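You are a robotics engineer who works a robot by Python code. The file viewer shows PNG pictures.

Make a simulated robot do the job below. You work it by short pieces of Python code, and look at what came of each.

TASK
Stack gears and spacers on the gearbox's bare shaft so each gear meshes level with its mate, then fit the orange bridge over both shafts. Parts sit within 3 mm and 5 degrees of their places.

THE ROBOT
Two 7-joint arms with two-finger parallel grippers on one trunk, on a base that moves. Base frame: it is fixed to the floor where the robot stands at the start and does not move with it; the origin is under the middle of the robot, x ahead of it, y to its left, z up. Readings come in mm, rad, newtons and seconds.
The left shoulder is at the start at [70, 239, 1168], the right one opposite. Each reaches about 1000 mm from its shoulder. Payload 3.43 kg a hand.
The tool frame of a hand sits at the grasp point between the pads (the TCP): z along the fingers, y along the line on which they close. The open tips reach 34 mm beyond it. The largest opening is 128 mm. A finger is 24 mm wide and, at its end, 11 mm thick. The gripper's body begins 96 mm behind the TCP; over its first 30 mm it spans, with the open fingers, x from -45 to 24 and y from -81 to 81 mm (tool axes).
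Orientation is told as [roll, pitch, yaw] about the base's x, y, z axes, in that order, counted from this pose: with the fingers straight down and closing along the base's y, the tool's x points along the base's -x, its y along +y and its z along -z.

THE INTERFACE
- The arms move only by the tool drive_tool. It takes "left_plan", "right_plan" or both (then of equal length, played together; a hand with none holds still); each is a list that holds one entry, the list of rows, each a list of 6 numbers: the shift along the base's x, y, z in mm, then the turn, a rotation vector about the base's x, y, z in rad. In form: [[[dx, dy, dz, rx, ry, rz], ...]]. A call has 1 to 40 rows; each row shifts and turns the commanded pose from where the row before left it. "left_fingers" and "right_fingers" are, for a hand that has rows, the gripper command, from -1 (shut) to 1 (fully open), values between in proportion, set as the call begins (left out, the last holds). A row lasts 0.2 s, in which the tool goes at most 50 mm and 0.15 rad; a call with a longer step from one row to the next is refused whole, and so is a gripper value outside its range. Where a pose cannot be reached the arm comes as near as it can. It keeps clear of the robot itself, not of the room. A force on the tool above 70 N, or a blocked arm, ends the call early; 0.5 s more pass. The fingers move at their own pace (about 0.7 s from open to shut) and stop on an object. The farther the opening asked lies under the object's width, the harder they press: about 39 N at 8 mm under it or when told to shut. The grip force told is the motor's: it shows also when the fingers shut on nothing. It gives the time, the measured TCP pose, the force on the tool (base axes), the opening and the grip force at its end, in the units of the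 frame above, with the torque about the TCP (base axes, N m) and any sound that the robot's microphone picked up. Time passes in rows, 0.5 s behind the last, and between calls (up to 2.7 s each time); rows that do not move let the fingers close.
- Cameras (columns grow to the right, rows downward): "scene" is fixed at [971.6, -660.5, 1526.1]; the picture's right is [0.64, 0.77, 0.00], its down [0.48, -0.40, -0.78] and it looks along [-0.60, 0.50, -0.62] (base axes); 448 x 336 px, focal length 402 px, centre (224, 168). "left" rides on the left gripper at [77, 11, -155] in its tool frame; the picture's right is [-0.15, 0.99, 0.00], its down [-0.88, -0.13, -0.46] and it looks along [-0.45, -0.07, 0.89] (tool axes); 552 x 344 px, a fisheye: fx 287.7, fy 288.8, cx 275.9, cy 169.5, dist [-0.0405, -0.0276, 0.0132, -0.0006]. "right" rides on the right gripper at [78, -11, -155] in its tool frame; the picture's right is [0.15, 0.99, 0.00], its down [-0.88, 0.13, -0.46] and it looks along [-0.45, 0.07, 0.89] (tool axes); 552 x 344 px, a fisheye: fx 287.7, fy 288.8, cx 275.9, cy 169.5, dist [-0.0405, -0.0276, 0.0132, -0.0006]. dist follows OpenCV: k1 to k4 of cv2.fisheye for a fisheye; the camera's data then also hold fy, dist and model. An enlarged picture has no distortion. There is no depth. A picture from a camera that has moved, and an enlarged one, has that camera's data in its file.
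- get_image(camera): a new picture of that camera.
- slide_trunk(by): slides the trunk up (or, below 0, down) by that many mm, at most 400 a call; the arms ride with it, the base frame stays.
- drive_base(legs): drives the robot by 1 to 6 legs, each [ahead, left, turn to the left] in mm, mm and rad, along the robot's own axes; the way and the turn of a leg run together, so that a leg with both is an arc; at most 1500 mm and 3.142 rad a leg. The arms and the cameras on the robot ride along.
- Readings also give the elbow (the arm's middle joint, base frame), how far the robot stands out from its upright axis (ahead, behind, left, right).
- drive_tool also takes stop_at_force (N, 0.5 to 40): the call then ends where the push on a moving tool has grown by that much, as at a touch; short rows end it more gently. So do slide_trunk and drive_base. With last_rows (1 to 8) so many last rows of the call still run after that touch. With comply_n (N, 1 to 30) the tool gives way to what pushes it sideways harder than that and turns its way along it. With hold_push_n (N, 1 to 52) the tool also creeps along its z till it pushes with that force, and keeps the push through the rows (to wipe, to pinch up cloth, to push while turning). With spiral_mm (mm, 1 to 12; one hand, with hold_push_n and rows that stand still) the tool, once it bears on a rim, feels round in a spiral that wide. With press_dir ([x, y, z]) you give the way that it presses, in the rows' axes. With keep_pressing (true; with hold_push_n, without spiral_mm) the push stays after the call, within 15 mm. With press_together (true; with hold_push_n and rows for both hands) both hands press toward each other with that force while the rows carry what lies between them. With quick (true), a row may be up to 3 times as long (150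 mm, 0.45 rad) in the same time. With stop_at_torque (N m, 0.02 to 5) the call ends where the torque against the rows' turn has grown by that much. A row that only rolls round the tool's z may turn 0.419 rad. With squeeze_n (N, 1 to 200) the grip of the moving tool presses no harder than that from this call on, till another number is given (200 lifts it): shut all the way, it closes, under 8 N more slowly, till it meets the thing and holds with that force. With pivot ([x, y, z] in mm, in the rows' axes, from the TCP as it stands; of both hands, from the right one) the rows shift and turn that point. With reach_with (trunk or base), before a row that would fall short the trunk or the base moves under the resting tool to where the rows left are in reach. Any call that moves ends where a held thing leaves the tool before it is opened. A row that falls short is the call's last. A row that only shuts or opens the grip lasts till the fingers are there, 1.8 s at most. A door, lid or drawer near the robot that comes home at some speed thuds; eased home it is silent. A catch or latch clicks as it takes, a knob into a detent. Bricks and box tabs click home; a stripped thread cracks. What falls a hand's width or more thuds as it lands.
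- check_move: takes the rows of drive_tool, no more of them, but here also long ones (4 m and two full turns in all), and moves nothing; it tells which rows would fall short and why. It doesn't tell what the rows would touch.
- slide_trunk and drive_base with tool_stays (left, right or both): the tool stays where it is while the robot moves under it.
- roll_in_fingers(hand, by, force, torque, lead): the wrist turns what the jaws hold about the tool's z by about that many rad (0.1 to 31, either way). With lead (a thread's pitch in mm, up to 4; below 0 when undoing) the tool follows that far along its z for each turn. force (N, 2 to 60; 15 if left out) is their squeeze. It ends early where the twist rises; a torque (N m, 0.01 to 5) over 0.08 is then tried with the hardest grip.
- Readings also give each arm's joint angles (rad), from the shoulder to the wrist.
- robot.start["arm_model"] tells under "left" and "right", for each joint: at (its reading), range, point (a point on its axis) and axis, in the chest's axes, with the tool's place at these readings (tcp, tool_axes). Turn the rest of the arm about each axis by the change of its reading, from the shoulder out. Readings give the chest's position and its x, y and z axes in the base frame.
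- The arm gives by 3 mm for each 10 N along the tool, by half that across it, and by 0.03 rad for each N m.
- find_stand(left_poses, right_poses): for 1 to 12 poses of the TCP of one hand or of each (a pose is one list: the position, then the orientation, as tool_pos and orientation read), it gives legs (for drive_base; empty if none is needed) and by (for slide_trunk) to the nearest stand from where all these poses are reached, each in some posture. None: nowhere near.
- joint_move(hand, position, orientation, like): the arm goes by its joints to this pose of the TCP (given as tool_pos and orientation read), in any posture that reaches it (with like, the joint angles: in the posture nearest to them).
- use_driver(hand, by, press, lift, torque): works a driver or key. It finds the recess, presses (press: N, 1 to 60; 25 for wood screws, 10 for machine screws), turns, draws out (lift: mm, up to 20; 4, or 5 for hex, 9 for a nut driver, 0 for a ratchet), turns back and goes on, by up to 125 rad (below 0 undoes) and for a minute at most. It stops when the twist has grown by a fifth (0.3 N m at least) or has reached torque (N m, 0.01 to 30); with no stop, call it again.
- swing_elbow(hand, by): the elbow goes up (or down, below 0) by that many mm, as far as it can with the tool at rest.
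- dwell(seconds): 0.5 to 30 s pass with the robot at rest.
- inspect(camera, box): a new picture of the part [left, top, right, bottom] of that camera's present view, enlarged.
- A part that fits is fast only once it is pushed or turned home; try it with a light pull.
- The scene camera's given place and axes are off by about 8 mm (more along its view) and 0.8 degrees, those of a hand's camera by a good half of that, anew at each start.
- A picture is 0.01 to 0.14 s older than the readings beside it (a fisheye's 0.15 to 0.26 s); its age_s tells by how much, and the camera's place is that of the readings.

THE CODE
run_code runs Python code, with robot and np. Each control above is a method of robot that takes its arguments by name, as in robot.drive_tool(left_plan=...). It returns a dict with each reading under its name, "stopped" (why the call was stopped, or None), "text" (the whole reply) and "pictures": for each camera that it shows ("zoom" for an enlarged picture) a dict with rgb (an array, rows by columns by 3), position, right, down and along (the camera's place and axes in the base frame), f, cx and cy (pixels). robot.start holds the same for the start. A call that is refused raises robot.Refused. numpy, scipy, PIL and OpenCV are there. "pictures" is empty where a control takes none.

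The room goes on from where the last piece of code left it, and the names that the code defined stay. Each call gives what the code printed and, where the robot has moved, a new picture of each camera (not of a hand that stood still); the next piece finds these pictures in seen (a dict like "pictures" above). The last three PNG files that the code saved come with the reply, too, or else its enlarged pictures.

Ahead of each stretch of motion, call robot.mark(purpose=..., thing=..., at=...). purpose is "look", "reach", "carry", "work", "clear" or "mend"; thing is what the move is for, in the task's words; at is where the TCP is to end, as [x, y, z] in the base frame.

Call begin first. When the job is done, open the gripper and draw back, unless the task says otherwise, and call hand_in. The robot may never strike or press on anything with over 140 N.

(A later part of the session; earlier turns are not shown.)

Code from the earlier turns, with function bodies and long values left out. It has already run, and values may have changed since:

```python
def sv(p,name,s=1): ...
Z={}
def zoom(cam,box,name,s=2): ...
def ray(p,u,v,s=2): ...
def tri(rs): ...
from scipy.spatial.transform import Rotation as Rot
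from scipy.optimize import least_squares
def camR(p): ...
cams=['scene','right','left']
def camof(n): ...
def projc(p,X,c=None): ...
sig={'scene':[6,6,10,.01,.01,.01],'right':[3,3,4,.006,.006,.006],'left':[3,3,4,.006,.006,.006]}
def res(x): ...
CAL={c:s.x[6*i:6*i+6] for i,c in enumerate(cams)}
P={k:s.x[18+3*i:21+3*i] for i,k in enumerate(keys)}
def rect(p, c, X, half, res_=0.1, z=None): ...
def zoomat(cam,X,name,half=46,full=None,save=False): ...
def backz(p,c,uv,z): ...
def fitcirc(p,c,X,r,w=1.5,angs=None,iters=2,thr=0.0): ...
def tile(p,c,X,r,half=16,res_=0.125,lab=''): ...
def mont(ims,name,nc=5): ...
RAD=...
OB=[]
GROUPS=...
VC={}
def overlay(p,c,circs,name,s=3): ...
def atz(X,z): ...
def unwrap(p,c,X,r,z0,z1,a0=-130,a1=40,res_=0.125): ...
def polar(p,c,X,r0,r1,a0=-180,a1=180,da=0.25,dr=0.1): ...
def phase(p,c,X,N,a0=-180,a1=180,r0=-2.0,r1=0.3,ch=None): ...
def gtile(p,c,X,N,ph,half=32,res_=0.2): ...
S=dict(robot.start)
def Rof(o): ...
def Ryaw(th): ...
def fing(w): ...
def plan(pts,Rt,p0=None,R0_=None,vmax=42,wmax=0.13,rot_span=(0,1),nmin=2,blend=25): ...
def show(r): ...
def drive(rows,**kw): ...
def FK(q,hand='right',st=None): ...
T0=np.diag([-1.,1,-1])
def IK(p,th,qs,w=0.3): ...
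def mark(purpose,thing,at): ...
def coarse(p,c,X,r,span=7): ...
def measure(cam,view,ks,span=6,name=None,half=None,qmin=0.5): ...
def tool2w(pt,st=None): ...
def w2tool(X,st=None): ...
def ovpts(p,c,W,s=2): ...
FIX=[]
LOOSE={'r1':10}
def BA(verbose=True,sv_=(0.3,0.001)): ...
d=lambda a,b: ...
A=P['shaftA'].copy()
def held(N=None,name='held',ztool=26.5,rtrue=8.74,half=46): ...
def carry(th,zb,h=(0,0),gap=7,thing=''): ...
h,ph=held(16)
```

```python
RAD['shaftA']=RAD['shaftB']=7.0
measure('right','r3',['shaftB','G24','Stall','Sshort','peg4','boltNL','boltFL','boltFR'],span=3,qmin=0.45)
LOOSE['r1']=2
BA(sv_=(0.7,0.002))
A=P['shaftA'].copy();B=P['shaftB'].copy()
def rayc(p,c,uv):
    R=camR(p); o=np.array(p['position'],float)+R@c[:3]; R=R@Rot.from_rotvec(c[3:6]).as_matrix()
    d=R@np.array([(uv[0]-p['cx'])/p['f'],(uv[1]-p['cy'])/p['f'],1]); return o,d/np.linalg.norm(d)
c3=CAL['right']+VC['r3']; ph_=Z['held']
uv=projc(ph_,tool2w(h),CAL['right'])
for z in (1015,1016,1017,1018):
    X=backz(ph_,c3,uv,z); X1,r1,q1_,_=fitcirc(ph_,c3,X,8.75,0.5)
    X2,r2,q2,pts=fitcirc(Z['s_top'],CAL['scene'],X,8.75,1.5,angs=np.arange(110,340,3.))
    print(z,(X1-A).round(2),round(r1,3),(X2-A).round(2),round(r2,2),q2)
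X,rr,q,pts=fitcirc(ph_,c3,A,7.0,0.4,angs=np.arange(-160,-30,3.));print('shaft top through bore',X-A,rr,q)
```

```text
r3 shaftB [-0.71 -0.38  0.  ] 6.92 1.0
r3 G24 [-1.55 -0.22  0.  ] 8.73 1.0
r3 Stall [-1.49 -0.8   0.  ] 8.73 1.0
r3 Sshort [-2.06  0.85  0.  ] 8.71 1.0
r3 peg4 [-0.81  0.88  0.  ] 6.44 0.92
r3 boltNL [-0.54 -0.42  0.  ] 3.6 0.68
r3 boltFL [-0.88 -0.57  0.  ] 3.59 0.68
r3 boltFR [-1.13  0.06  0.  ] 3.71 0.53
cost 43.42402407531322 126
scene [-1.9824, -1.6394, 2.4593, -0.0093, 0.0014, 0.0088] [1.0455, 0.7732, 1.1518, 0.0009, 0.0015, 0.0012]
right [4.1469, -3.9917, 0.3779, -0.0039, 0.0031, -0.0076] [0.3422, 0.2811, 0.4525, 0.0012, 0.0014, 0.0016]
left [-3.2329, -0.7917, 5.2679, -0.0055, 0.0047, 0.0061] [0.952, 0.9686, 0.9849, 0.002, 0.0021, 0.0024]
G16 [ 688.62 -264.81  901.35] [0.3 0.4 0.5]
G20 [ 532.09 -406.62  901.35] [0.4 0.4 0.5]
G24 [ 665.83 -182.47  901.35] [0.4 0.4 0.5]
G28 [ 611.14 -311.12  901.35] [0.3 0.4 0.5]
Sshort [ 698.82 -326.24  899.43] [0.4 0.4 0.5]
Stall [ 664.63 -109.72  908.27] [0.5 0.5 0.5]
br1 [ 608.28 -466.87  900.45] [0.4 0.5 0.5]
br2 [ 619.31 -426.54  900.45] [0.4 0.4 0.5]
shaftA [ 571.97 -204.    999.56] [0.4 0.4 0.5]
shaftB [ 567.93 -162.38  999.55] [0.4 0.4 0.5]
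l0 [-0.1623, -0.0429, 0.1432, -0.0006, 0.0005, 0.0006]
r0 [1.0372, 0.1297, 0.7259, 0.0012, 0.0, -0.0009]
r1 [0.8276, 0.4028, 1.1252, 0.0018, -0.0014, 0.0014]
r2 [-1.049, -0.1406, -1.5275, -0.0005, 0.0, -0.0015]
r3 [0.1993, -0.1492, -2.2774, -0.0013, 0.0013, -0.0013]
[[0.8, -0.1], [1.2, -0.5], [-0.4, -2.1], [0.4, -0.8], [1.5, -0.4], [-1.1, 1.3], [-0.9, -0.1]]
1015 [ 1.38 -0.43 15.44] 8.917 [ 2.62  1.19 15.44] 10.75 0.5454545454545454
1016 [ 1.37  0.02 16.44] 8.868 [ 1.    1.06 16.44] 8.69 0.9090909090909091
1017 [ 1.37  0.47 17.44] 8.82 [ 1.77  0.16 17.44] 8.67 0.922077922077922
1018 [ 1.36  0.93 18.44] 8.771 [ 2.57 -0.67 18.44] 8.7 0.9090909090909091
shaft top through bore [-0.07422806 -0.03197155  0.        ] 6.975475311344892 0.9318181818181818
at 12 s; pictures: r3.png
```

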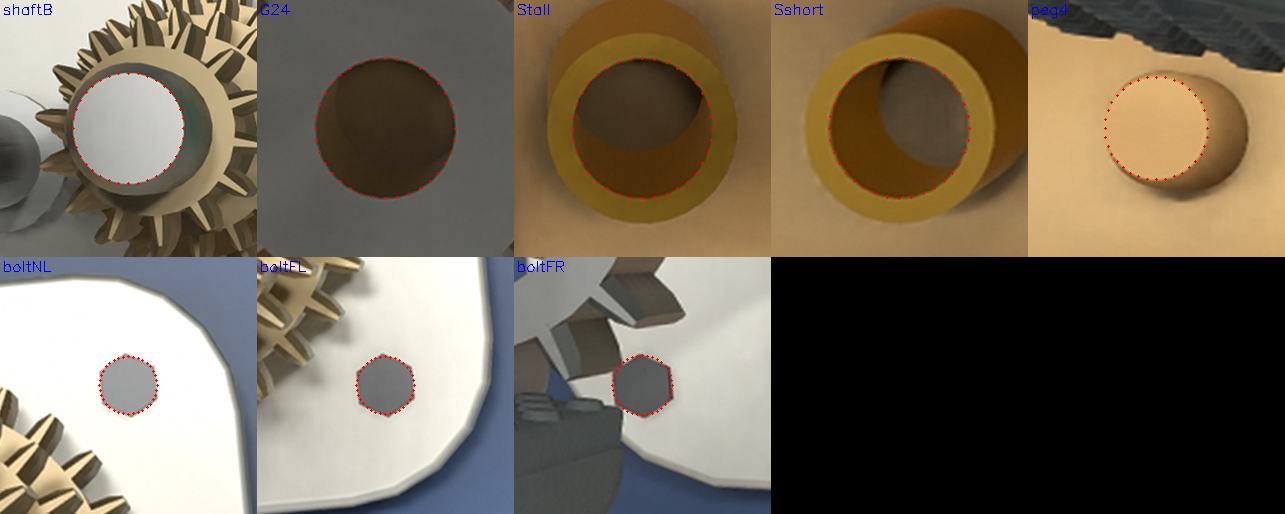

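```python
p0=np.array(S['right_tool_pos'])
mark('carry','smallest gear',p0+[-1.4,-0.7,-72])
rows=[[-1.4,-0.7,-1,0,0,0]]+[[0,0,-d,0,0,0] for d in [2,2,2,2,3]+[5]*11+[3,2]]
r=drive(rows+[[0]*6]*4,stop_at_force=9)
p=zoomat('scene',atz(A,940),'s_top',half=37,save=True)
p=zoomat('right',tool2w([0,0,26]),'held',save=True)
```

```text
{'time': 16.7, 'stopped': None, 'right_tool_pos': [571.2, -203.5, 971.9], 'right_orientation': [0.001, -0.002, -1.671], 'right_force': [-0.3, -0.8, -0.2], 'right_wrist_torque': [-0.03, -0.01, -0.03], 'right_width': 33.6, 'right_grip_force': 26.7}
   > left_mean force: [-0.22, 0.04, -0.06]
   > right_mean force: [-0.11, -0.72, -0.41]
   > right joints allow a turn about the tool's z of: [3.316, -2.618]
at 17 s; pictures: scene, right, s_top.png, held.png
```

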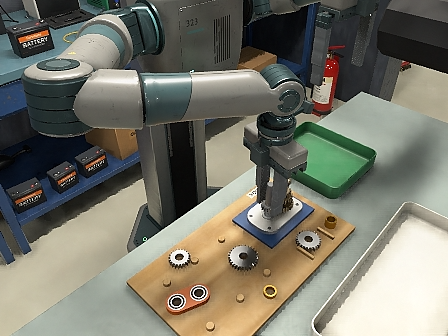

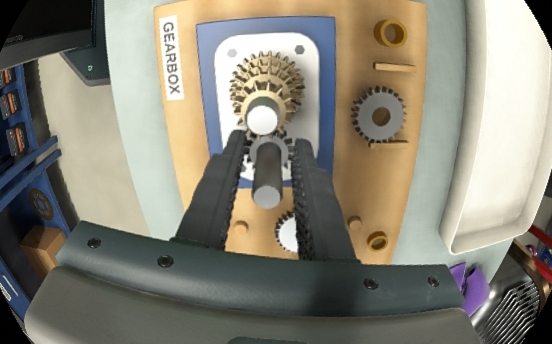

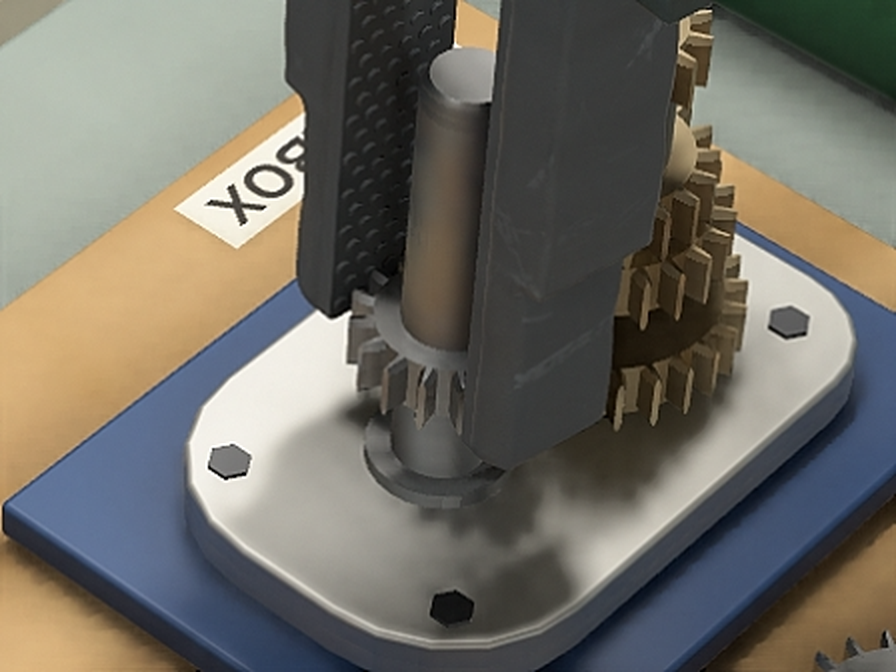

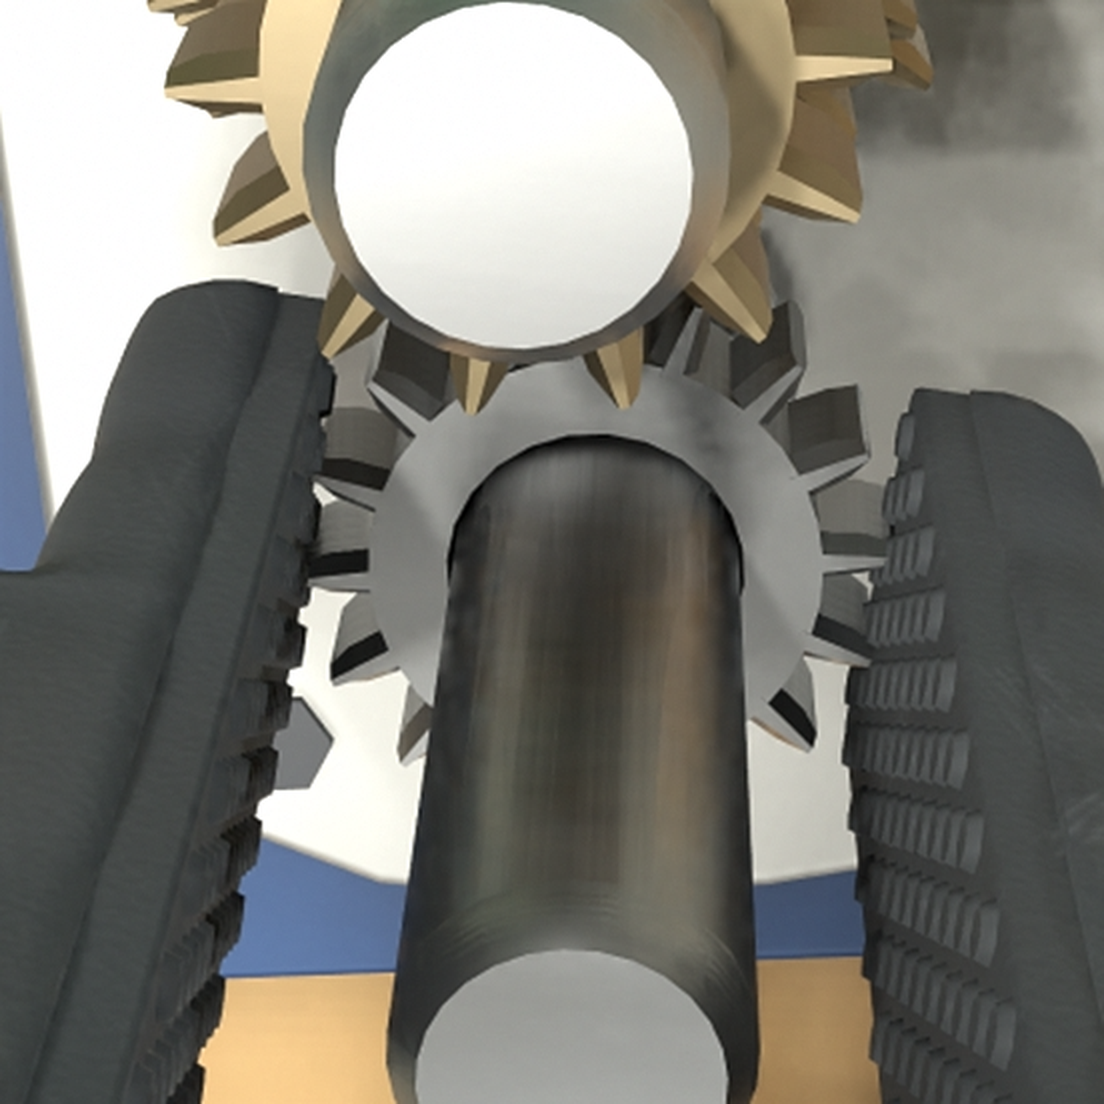

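```python
p0=np.array(S['right_tool_pos'])
mark('carry','smallest gear',p0+[0,0,-21])
rows=[[0,0,-d,0,0,0] for d in [3,3,2,2,2,2,2,1.5,1.5,1,1,1,1,1]]
r=drive(rows,stop_at_force=5)
p=zoomat('scene',atz(A,935),'s_top',half=37,save=True)
```

```text
{'time': 19.9, 'stopped': "stopped in row 13 (right hand): the force on the tool changed by as much as was asked; the commanded pose now lies on the row's line, as far along as the tool got", 'right_tool_pos': [571.6, -204.4, 951.6], 'right_orientation': [-0.001, 0.001, -1.67], 'right_force': [-0.8, -0.6, 0.1], 'right_wrist_torque': [-0.02, 0.0, -0.01], 'right_width': 33.6, 'right_grip_force': 26.8}
   > right joints allow a turn about the tool's z of: [3.316, -2.618]
   > stopped in row 13 (right hand): the force on the tool changed by as much as was asked; the commanded pose now lies on the row's line, as far along as the tool got
at 20 s; pictures: scene, right, s_top.png
```

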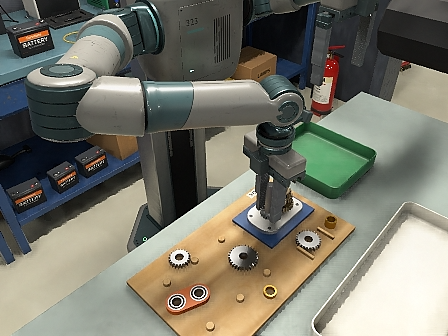

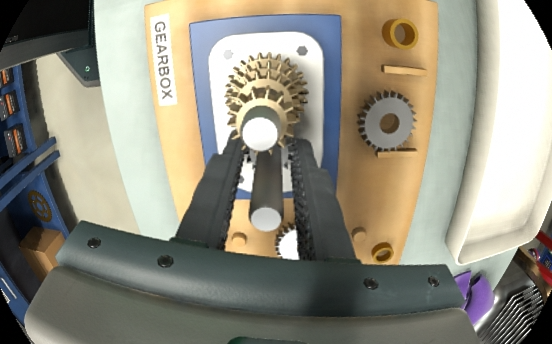

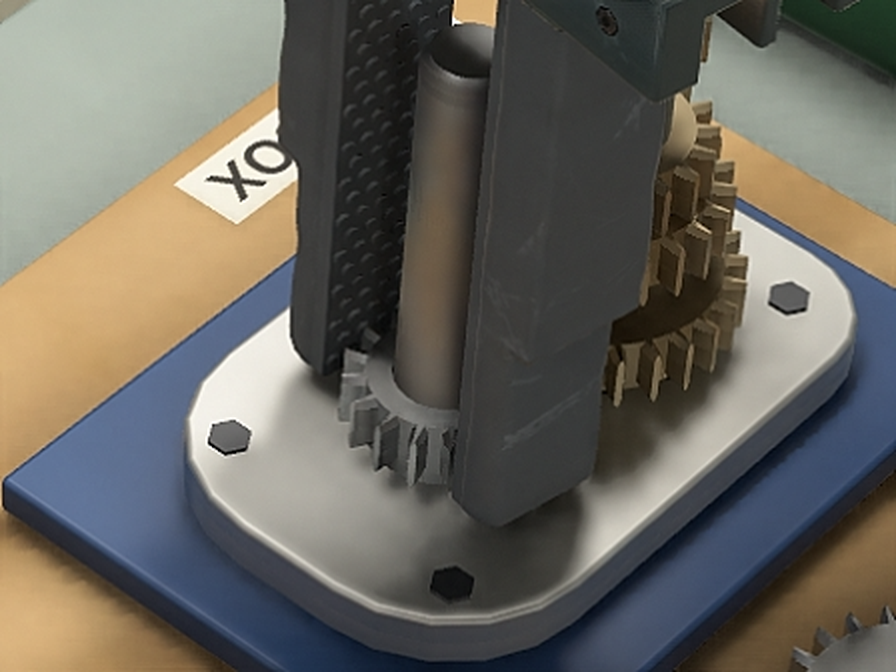

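```python
ZB=P['G16'][2]-11; ZG=ZB+34+2.0
def release_to(T,th,w_open,w_next,thing_prev,thing):
    p0=np.array(S['right_tool_pos']); up=atz(p0,A[2]+34+8)
    mark('clear',thing_prev,up)
    drive([[0]*6],right_fingers=fing(w_open))
    p0=np.array(S['right_tool_pos']); up=atz(p0,up[2])
    r=drive(plan([up],None,vmax=25))
    if r['stopped']: return r
    p0=np.array(S['right_tool_pos'])
    mark('reach',thing,T)
    u=(T-p0)[:2]; L=np.linalg.norm(u); u/=L
    pts=[np.r_[p0[:2]+u*min(75,0.8*L),p0[2]+6],atz(T,T[2]+55),T]
    return drive(plan(pts,Ryaw(th),vmax=32,rot_span=(0,0.75),blend=25)+[[0]*6]*4,right_fingers=fing(w_next))
def precheck(k,N=None):
    p=zoomat('right',P[k],'pre',save=True,half=60)
    X=coarse(p,CAL['right'],P[k],8.75,4); X,rr,q,_=fitcirc(p,CAL['right'],X,8.75,0.6)
    o=np.array(p['position'])+camR(p)@CAL['right'][:3]; X2=o+(X-o)*8.75/rr
    print('part in tool frame by size',w2tool(X2).round(2),'q',q,'by map',w2tool(P[k]).round(2))
    if N:
        f,sc=phase(p,CAL['right'],X,N,ch=[-0.5,0,1]); th=np.degrees(S['right_orientation'][2])+90
        print('phase',f,'rel',round((f-th)%(360/N),2),'half',180/N)
r=release_to(atz(P['Sshort'],ZG),5.6,44,42,'smallest gear','short spacer')
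precheck('Sshort')
p=zoomat('scene',atz(A,945),'s_top',half=37,save=True)
```

```text
{'time': 20.4, 'stopped': None, 'right_tool_pos': [572.1, -204.4, 951.4], 'right_orientation': [-0.001, 0.002, -1.67], 'right_force': [-0.2, -0.3, -0.9], 'right_wrist_torque': [0.0, -0.01, 0.01], 'right_width': 43.7, 'right_grip_force': 0.1}
   > left_mean force: [-0.11, 0.07, 0.1]
   > right_mean force: [0.0, 0.13, 0.41]
   > right joints allow a turn about the tool's z of: [3.316, -2.618]
{'time': 21.9, 'stopped': None, 'right_tool_pos': [570.3, -204.3, 1041.5], 'right_orientation': [-0.001, 0.002, -1.67], 'right_force': [0.0, -0.4, -0.3], 'right_wrist_torque': [-0.01, -0.02, 0.0], 'right_width': 43.7, 'right_grip_force': 0.0}
   > right joints allow a turn about the tool's z of: [3.665, -2.618]
{'time': 25.0, 'stopped': None, 'right_tool_pos': [701.8, -326.2, 925.4], 'right_orientation': [0.001, -0.005, -1.476], 'right_force': [-0.4, -0.8, -0.3], 'right_wrist_torque': [-0.01, -0.02, 0.0], 'right_width': 43.7, 'right_grip_force': 0.1}
   > left_mean force: [-0.01, -0.06, 0.05]
   > right_mean force: [0.24, 0.03, -0.14]
   > right joints allow a turn about the tool's z of: [4.014, -1.92]
part in tool frame by size [-1.15 -1.79 26.27] q 1.0 by map [ 0.37 -2.99 25.97]
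at 25 s; pictures: scene, right, pre.png, s_top.png
```

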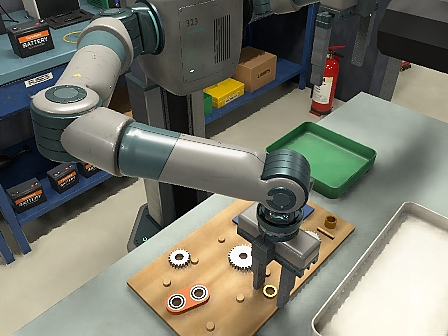

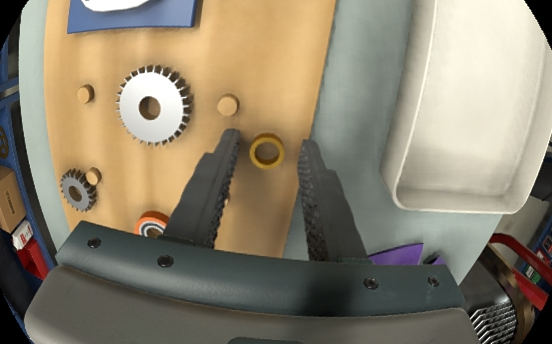

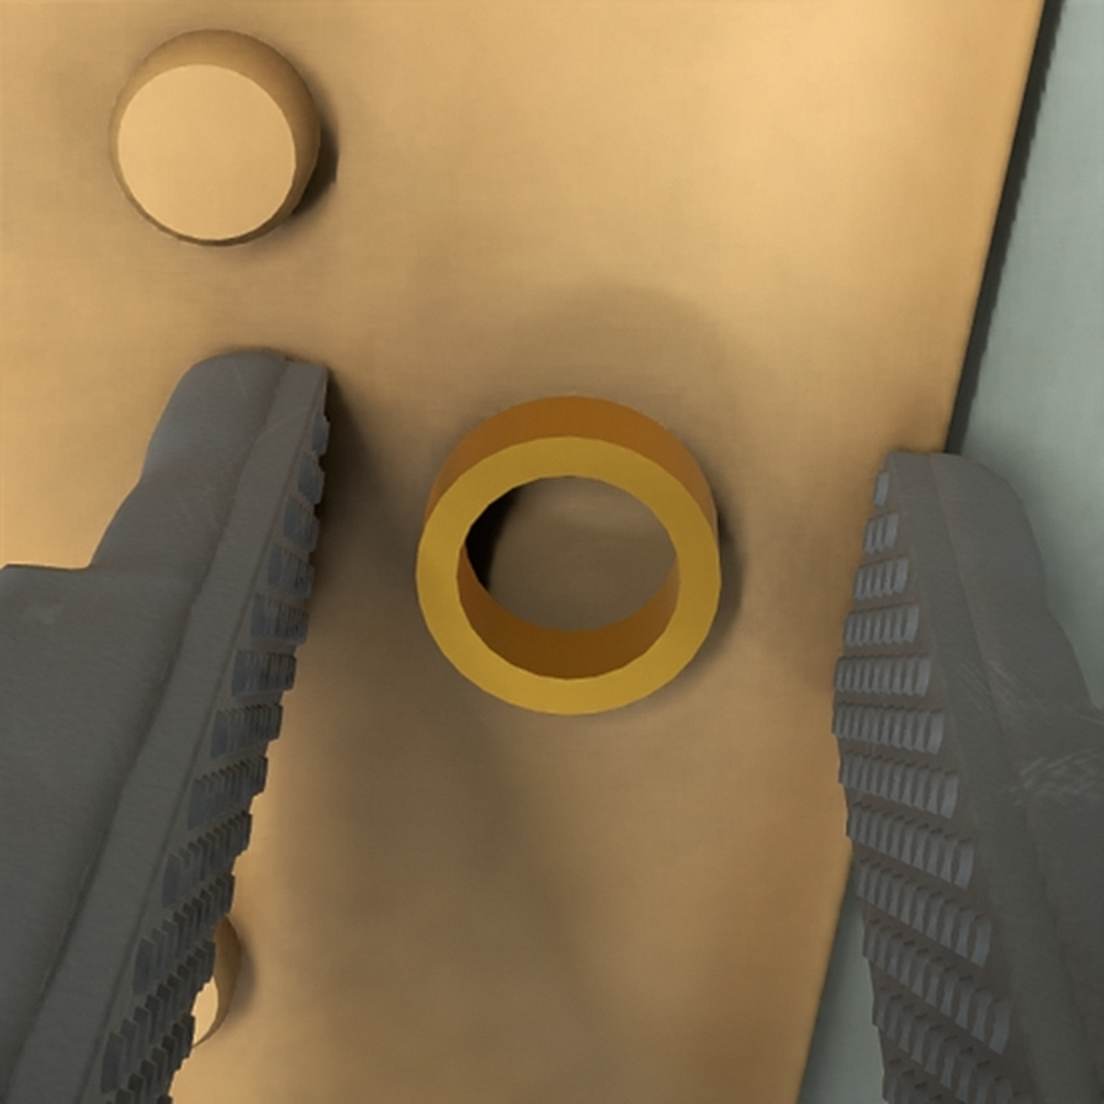

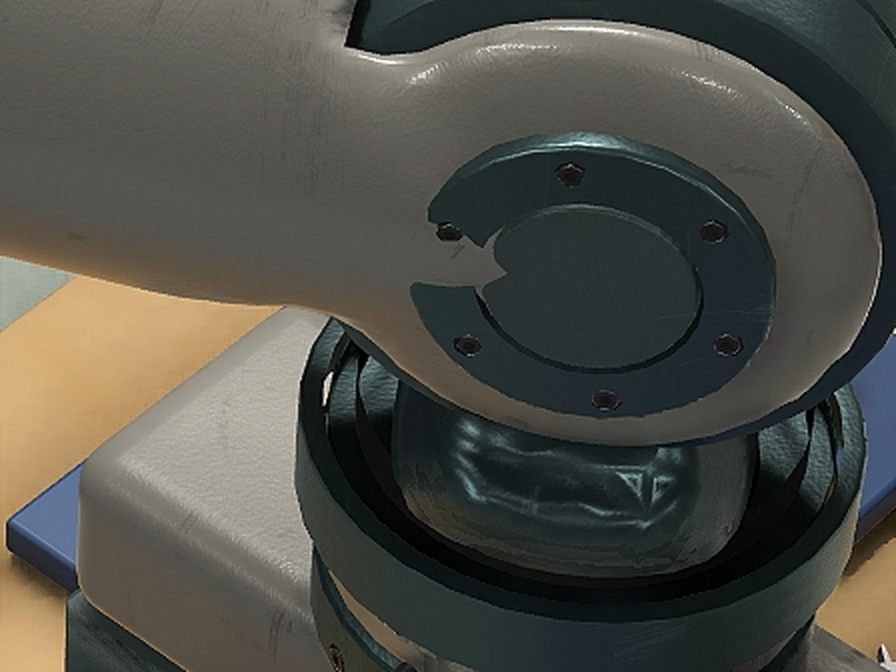

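```python
EST={'p':np.array(S['right_tool_pos'])+[-0.8,0.5,0],'R':Rof(S['right_orientation'])}
def drive(rows,**kw):
    r=robot.drive_tool(right_plan=[[list(map(float,x)) for x in rows]],**kw); S.update(r); show(r)
    pm=np.array(r['right_tool_pos']); Rm=Rof(r['right_orientation'])
    p=EST['p']+np.sum(np.array(rows,float)[:,:3],0); R=EST['R']
    for x in rows: R=Rot.from_rotvec(x[3:])*R
    if r['stopped']:
        p[2]=pm[2]
        if np.linalg.norm(p-pm)>3: p=pm; R=Rm
    EST['p']=p+0.3*(pm-p); EST['R']=Rot.from_rotvec(0.3*(Rm*R.inv()).as_rotvec())*R
    print('   est',EST['p'].round(1),EST['R'].as_euler('xyz').round(4))
    return r
_plan=plan
def plan(pts,Rt,**kw): return _plan(pts,Rt,p0=EST['p'],R0_=EST['R'],**kw)
def carry(th,zb,h=(0,0),gap=7,thing='',C=None):
    C=A if C is None else C
    p0=EST['p']; off=(Ryaw(th).as_matrix()@T0)@np.array([h[0],h[1],0])
    T=atz(C-off,A[2]+zb+gap); mark('carry',thing,T)
    u=(p0-T)[:2]; L=np.linalg.norm(u); u/=L
    v=np.r_[T[:2]+u*min(70,L*0.8),T[2]+10]
    rows=plan([p0+[0,0,45],v,T+[0,0,10],T],Ryaw(th),vmax=30,rot_span=(0.12,0.85),blend=30)
    return drive(rows+[[0]*6]*5)
def pnp(ks,name='pnp'):
    full=robot.get_image(camera='right')['pictures']['right']; ob=[];ims=[]
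    for k in ks:
        p=zoomat('right',P[k],'t_'+k,full=full)
        X=coarse(p,CAL['right'],P[k],RAD[k],3.5); X,r,q,_=fitcirc(p,CAL['right'],X,RAD[k],0.6)
        if q>(0.45 if k.startswith('bolt') else 0.7): ob.append((k,p,projc(p,X,CAL['right'])))
    def f(v):
        return np.concatenate([v/np.array([1,1,1,.003,.003,.003])]+[(projc(p,P[k],CAL['right']+v)-uv)*np.linalg.norm(P[k]-p['position'])/p['f']/(0.12 if k.startswith('bolt') else 0.05) for k,p,uv in ob])
    s=least_squares(f,np.zeros(6),x_scale='jac',loss='soft_l1',f_scale=2)
    print('pnp',[k for k,_,_ in ob],s.x.round(4).tolist(),'max res',abs(s.fun[6:]).max().round(1))
    return CAL['right']+s.x
def align(ks,N=None,ztool=26):
    c=pnp(ks)
    X0=tool2w([0,0,ztool]); p=zoomat('right',X0,'held',half=46 if not N else int(max(46,N*2.1)),save=True)
    X=coarse(p,c,X0,8.75,4); X,rr,q,_=fitcirc(p,c,X,8.75,0.6)
    o=np.array(p['position'])+camR(p)@c[:3]; X2=o+(X-o)*8.77/rr
    print('bore top rel. shaft top (by size)',(X2-A).round(2),'q',q)
    ps=zoomat('scene',A,'s_top',half=37,save=True)
    for dz in (-1,0,1):
        Xh=o+(X-o)*(X2[2]+dz-o[2])/(X[2]-o[2])
        Xs,rs,qs,_=fitcirc(ps,CAL['scene'],Xh,8.75,1.8,angs=np.arange(130,330,3.))
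        print('  z',round(Xh[2],1),'hand',(Xh-A)[:2].round(2),'scene',(Xs-A)[:2].round(2),round(rs,2),round(qs,2))
    if N:
        f,sc=phase(p,c,X2,N,ch=[-0.5,0,1]); pb=zoomat('right',atz(B,970),'t_B',half=60)
        fb,sb=phase(pb,c,atz(B,A[2]-14),14,-20,200); M=42-N
        fm,sm=phase(pb,c,atz(B,A[2]-{26:74,22:54,18:43,14:14}[M]),M,20,170)
        print('gear phase',round(f,1),round(sc,1),'top brass',round(fb,1),round(sb,1),'mate',round(fm,1),round(sm,1))
    return X2-A
mark('reach','short spacer',EST['p'])
drive([[0]*6],right_fingers=-1,squeeze_n=30)
if 19<S['right_width']<26:
    r=carry(5.6,35.5,h=(-1.1,0),thing='short spacer')
    e=align(['shaftB','G24','Stall','boltNL','boltFL','boltFR'])
```

```text
{'time': 26.2, 'stopped': None, 'right_tool_pos': [702.1, -326.3, 925.2], 'right_orientation': [0.001, 0.0, -1.477], 'right_force': [-0.2, 0.1, 0.4], 'right_wrist_torque': [0.0, 0.02, 0.01], 'right_width': 22.8, 'right_grip_force': 26.8}
   > left_mean force: [-0.21, 0.02, 0.05]
   > right_mean force: [-0.26, 0.04, 0.42]
   > right joints allow a turn about the tool's z of: [4.014, -1.92]
   est [ 701.3 -325.9  925.3] [ 1.0000e-03 -3.5000e-03 -1.4763e+00]
{'time': 29.7, 'stopped': None, 'right_tool_pos': [569.3, -203.7, 1043.3], 'right_orientation': [-0.004, 0.005, -1.469], 'right_force': [0.0, -0.3, 0.3], 'right_wrist_torque': [0.02, 0.0, -0.01], 'right_width': 22.8, 'right_grip_force': 26.6}
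   > left_mean force: [-0.1, 0.12, 0.13]
   > right_mean force: [-0.39, 0.13, -0.18]
   > right joints allow a turn about the tool's z of: [3.84, -2.443]
   est [ 571.1 -203.1 1042.4] [-1.2000e-03  1.5000e-03 -1.4718e+00]
pnp ['shaftB', 'G24', 'Stall', 'boltNL', 'boltFL'] [-0.2148, 0.0545, -1.0018, 0.0001, 0.0018, 0.0013] max res 0.8
bore top rel. shaft top (by size) [-1.42  1.08 16.96] q 0.9833333333333333
  z 1015.5 hand [-1.33  0.64] scene [0.02 2.6 ] 10.76 0.34
  z 1016.5 hand [-1.42  1.08] scene [-1.46  1.26] 8.89 0.93
  z 1017.5 hand [-1.5   1.51] scene [-0.68  0.36] 8.87 0.93
at 30 s; pictures: scene, right, held.png, s_top.png
```

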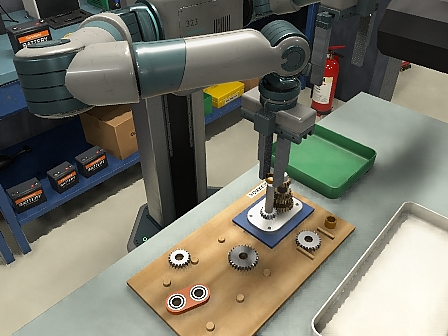

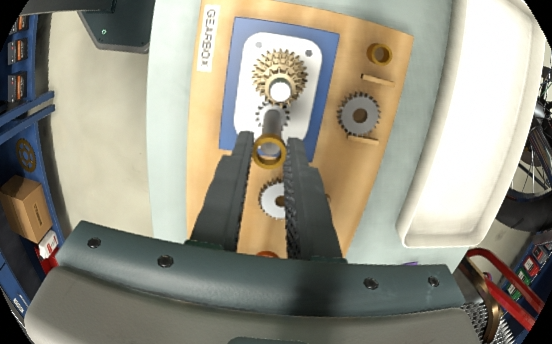

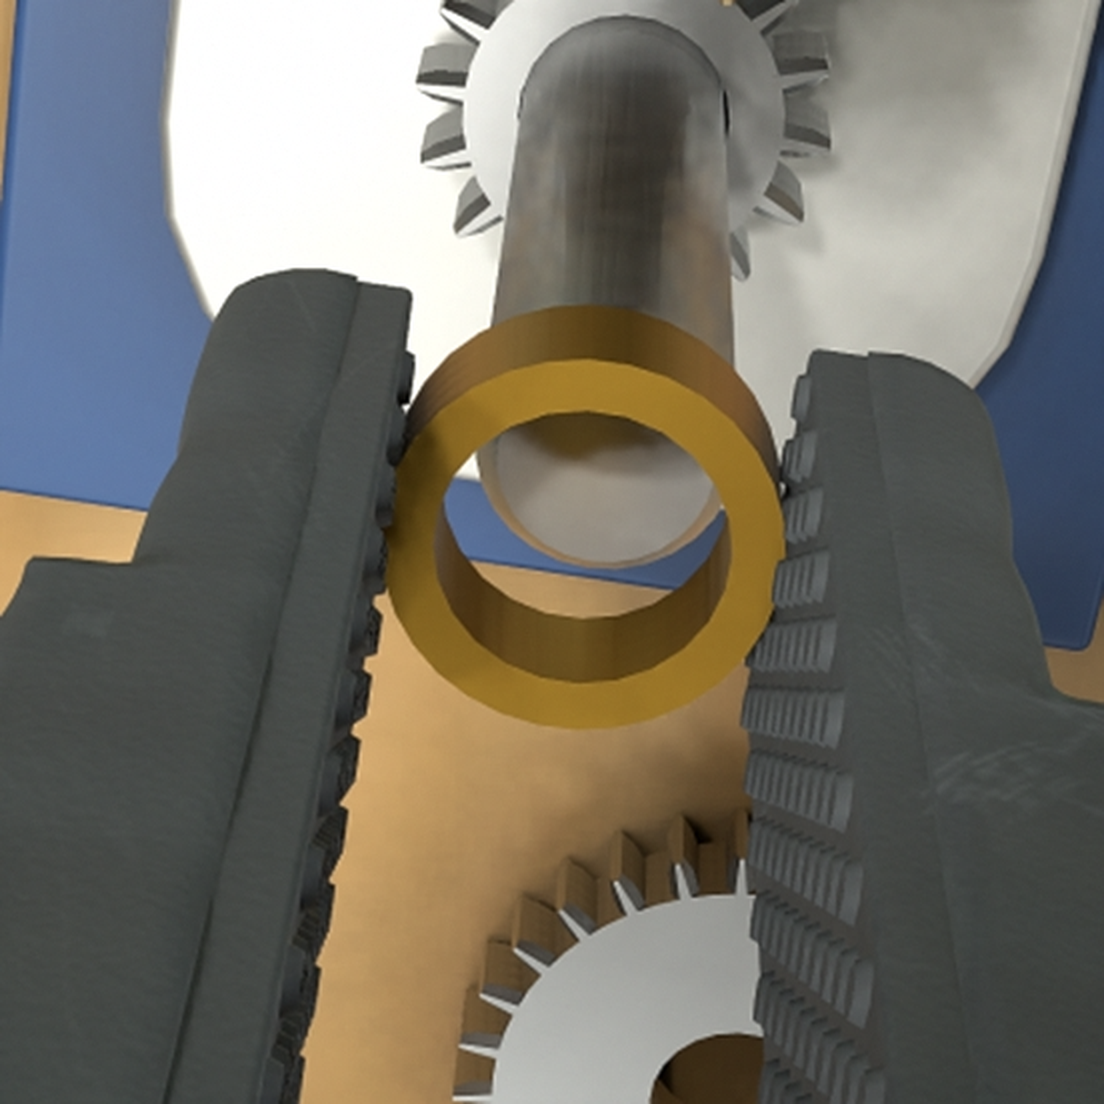

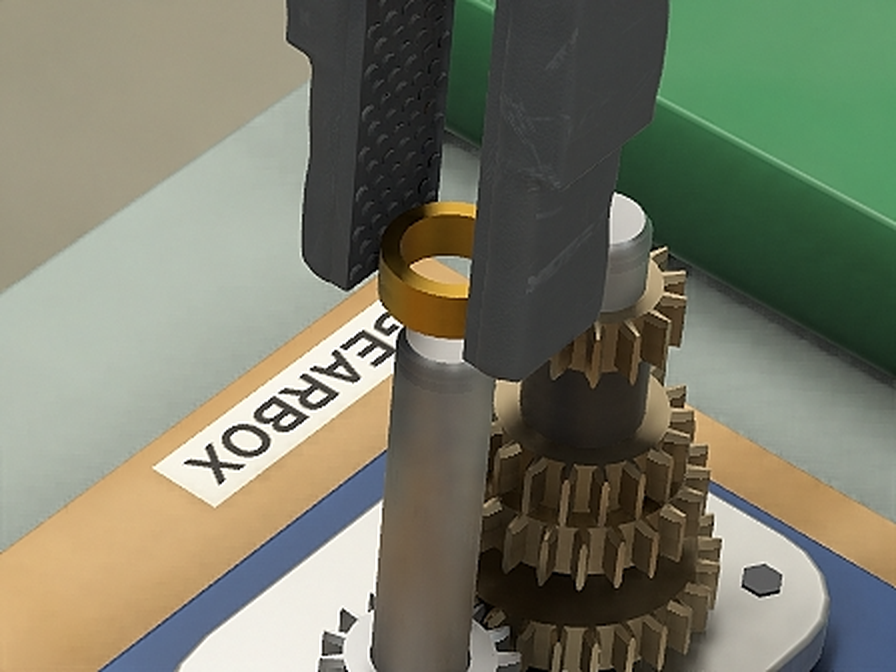

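```python
def lower(e,top_seat,thick,thing,dth=0,mesh=False):
    D=A[2]+e[2]-top_seat; gap=e[2]-thick
    mark('carry',thing,EST['p']+[-e[0],-e[1],-D])
    ds=[];s=1.0
    while s<D+3.5:
        rem=D-s
        d=2 if s<gap+2.5 else (1 if rem<2.5 else (2 if rem<(14 if mesh else 6) else (3 if rem<(18 if mesh else 10) else 5)))
        if rem<2.5: d=1
        ds.append(d); s+=d
    z0=EST['p'][2]
    r=drive([[-e[0],-e[1],-1,0,0,np.radians(dth)]]+[[0,0,-d,0,0,0] for d in ds],stop_at_force=6)
    print('rows',len(ds)+1,'expected travel',round(D,1),'went',round(z0-S['right_tool_pos'][2],1))
    zoomat('scene',atz(A,top_seat+5),'s_top',half=37,save=True)
    return r
r=lower([-1.42,1.12,17.0],A[2]-65,9,'short spacer')
```

```text
{'time': 35.6, 'stopped': "stopped in row 26 (right hand): the force on the tool changed by as much as was asked; the commanded pose now lies on the row's line, as far along as the tool got", 'right_tool_pos': [572.2, -203.8, 960.2], 'right_orientation': [-0.004, 0.005, -1.469], 'right_force': [-0.3, -0.4, 0.6], 'right_wrist_torque': [-0.02, 0.01, 0.0], 'right_width': 22.8, 'right_grip_force': 26.3}
   > right joints allow a turn about the tool's z of: [3.491, -2.443]
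   > stopped in row 26 (right hand): the force on the tool changed by as much as was asked; the commanded pose now lies on the row's line, as far along as the tool got
   est [ 572.4 -204.1  960.2] [-0.002   0.0025 -1.471 ]
rows 26 expected travel 82.0 went 82.2
at 36 s; pictures: scene, right, s_top.png
```

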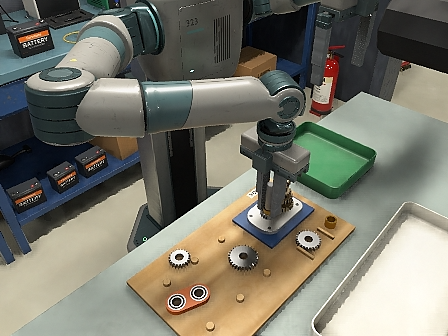

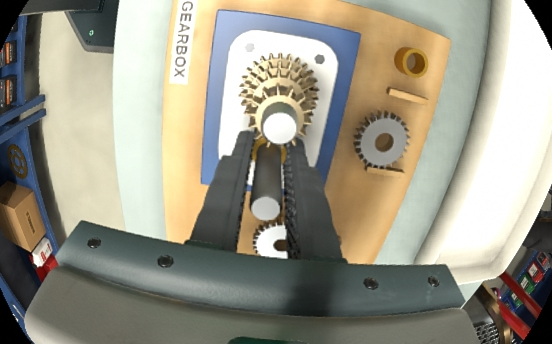

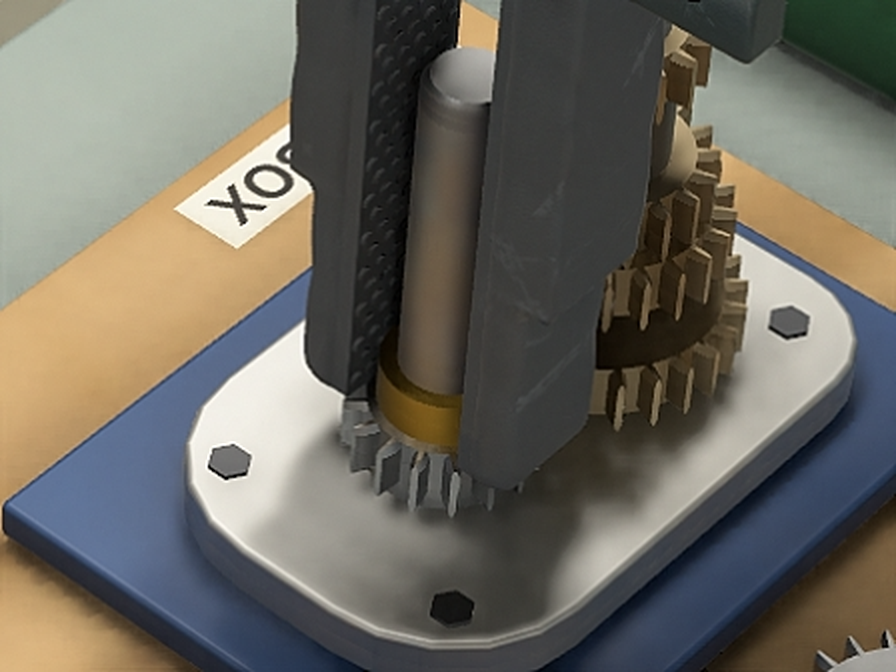

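```python
def release_to(T,th,w_open,w_next,thing_prev,thing,low=0):
    up=atz(EST['p'],A[2]+34+8)
    mark('clear',thing_prev,up)
    drive([[0]*6],right_fingers=fing(w_open))
    r=drive(plan([atz(EST['p'],up[2])],None,vmax=25))
    if r['stopped']: return r
    p0=EST['p']
    mark('reach',thing,T)
    u=(T-p0)[:2]; L=np.linalg.norm(u); u/=L
    pts=[np.r_[p0[:2]+u*min(75,0.8*L),p0[2]+6],atz(T,T[2]+55-low),T]
    return drive(plan(pts,Ryaw(th),vmax=32,rot_span=(0,0.75),blend=25)+[[0]*6]*5,right_fingers=fing(w_next))
ZG=926.3
r=release_to(atz(P['G20'],ZG),-14.6,56,56,'short spacer','20-tooth gear')
precheck('G20',20)
p=zoomat('scene',atz(A,945),'s_top',half=37,save=True)
```

```text
{'time': 36.3, 'stopped': None, 'right_tool_pos': [572.0, -203.4, 960.0], 'right_orientation': [0.001, -0.001, -1.468], 'right_force': [1.4, 0.4, -0.4], 'right_wrist_torque': [0.0, 0.0, -0.02], 'right_width': 55.8, 'right_grip_force': 0.1}
   > left_mean force: [0.08, 0.27, 0.0]
   > right_mean force: [-0.12, -0.21, 0.08]
   > right joints allow a turn about the tool's z of: [3.491, -2.443]
   est [ 572.3 -203.9  960.1] [-1.1000e-03  1.5000e-03 -1.4701e+00]
{'time': 37.8, 'stopped': None, 'right_tool_pos': [572.0, -202.0, 1042.9], 'right_orientation': [-0.001, 0.0, -1.468], 'right_force': [-0.4, -0.1, 0.1], 'right_wrist_torque': [0.04, 0.0, 0.01], 'right_width': 55.8, 'right_grip_force': 0.1}
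   > right joints allow a turn about the tool's z of: [3.84, -2.443]
   est [ 572.2 -203.3 1042. ] [-1.1000e-03  1.0000e-03 -1.4695e+00]
{'time': 41.3, 'stopped': None, 'right_tool_pos': [532.9, -408.4, 926.1], 'right_orientation': [0.005, -0.001, -1.823], 'right_force': [0.1, -0.1, 0.0], 'right_wrist_torque': [0.01, -0.01, 0.01], 'right_width': 55.8, 'right_grip_force': 0.0}
   > left_mean force: [-0.07, -0.03, 0.07]
   > right_mean force: [0.1, 0.09, -0.07]
   > right joints allow a turn about the tool's z of: [3.491, -2.443]
   est [ 532.3 -407.2  926.2] [ 1.5000e-03 -3.0000e-04 -1.8248e+00]
part in tool frame by size [ 1.09 -0.79 24.96] q 1.0 by map [ 1.55 -1.35 24.74]
phase 12.3 rel 8.75 half 9.0
at 41 s; pictures: scene, right, pre.png, s_top.png
```

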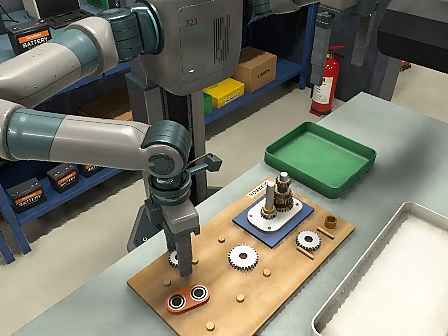

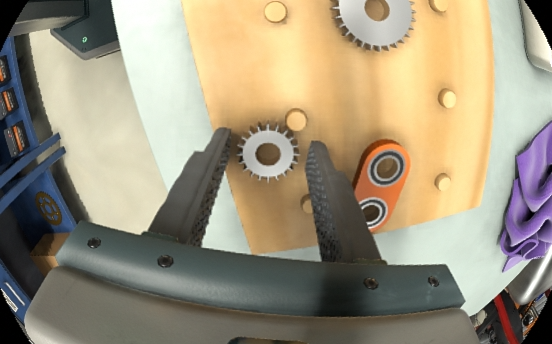

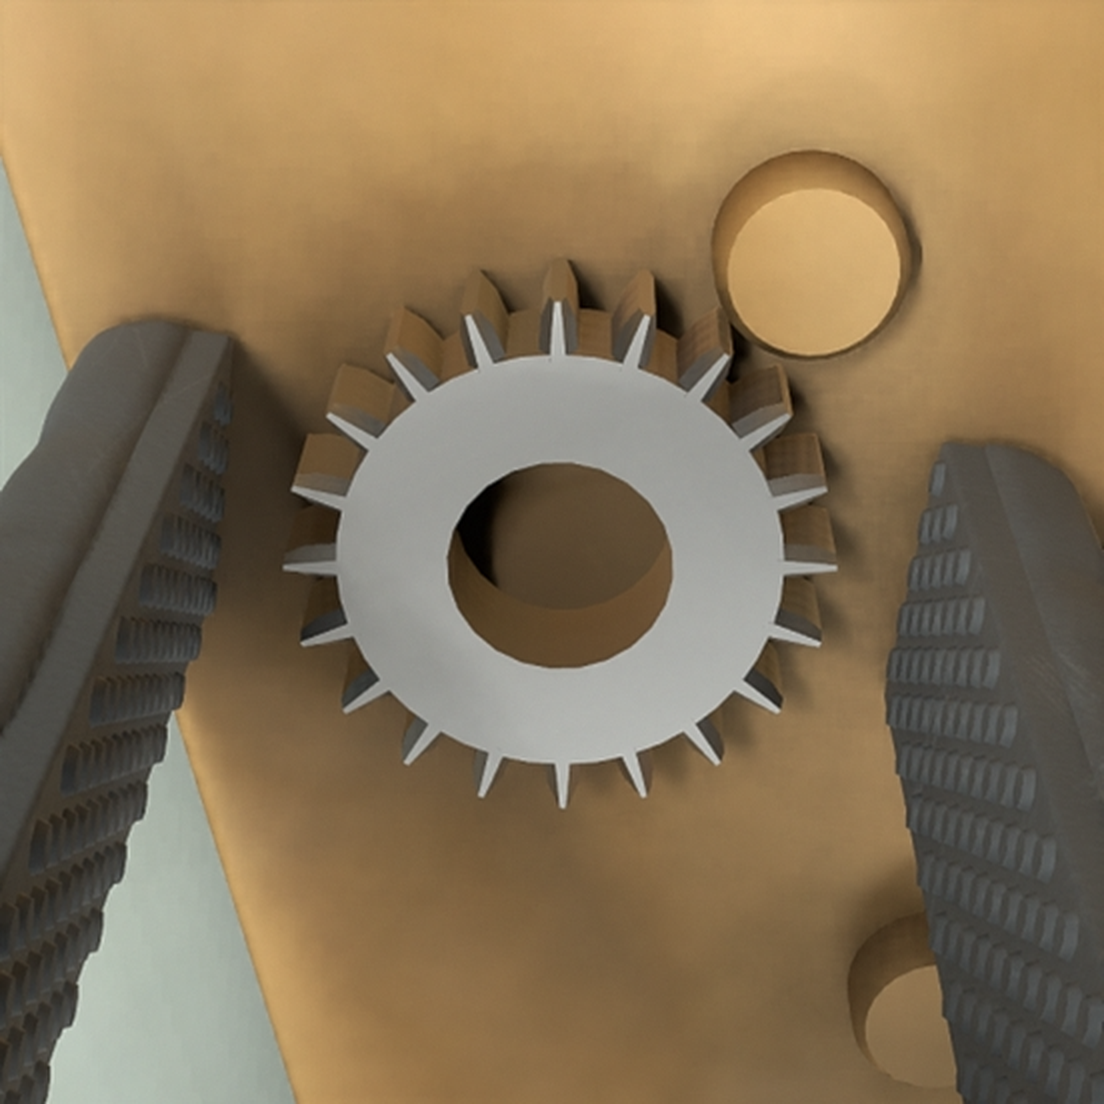

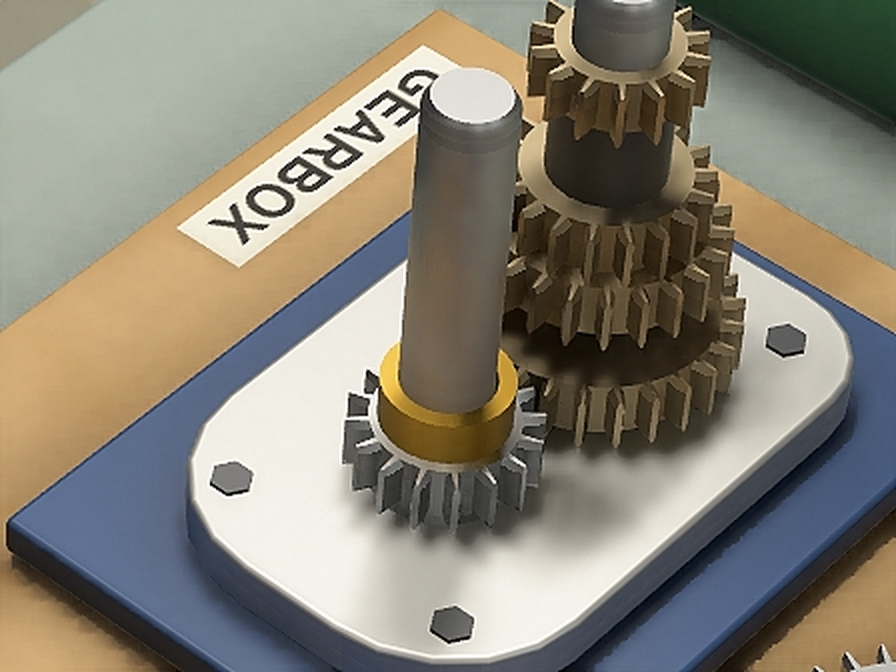

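```python
def grip(thing,dy=0):
    d=(EST['R'].as_matrix()@T0)@np.array([0,dy,0]); d[2]=0
    mark('reach',thing,EST['p']+d)
    return drive([list(d)+[0,0,0]]+([[0]*6]*4 if dy else []),right_fingers=-1,squeeze_n=30)
grip('20-tooth gear',-0.9)
if 39<S['right_width']<45:
    r=carry(-3.4,36,h=(1.1,0),thing='20-tooth gear')
    e=align(['shaftB','G24','Stall','boltNL','boltFL'],N=20,ztool=25)
```

```text
{'time': 42.9, 'stopped': None, 'right_tool_pos': [532.6, -408.4, 926.6], 'right_orientation': [0.002, 0.0, -1.821], 'right_force': [0.6, 0.1, 1.8], 'right_wrist_torque': [-0.01, -0.03, -0.02], 'right_width': 42.2, 'right_grip_force': 27.0}
   > left_mean force: [-0.44, -0.01, -0.06]
   > right_mean force: [-0.28, 0.54, 0.44]
   > right joints allow a turn about the tool's z of: [3.491, -2.443]
   est [ 531.8 -407.4  926.3] [ 1.7000e-03 -2.0000e-04 -1.8237e+00]
{'time': 46.6, 'stopped': None, 'right_tool_pos': [572.3, -204.7, 1040.8], 'right_orientation': [0.002, 0.003, -1.634], 'right_force': [0.3, -0.7, -0.8], 'right_wrist_torque': [0.01, -0.02, 0.01], 'right_width': 42.2, 'right_grip_force': 26.6}
   > left_mean force: [0.27, -0.03, -0.03]
   > right_mean force: [-0.26, 0.22, -0.76]
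   > right joints allow a turn about the tool's z of: [3.665, -2.618]
   est [ 572. -205. 1042.] [ 6.0000e-04  9.0000e-04 -1.6313e+00]
pnp ['shaftB', 'G24', 'Stall', 'boltNL', 'boltFL'] [-0.7928, 0.1789, -0.2937, 0.0003, -0.002, -0.0022] max res 0.5
bore top rel. shaft top (by size) [-0.7  -0.24 17.25] q 0.9916666666666667
  z 1015.8 hand [-0.69 -0.69] scene [-1.03  0.22] 8.82 1.0
  z 1016.8 hand [-0.7  -0.24] scene [-0.25 -0.67] 8.81 0.99
  z 1017.8 hand [-0.72  0.21] scene [ 0.52 -1.57] 8.79 1.0
gear phase 5.2 21.5 top brass 5.2 43.5 mate 5.3 40.7
at 47 s; pictures: scene, right, held.png, s_top.png
```

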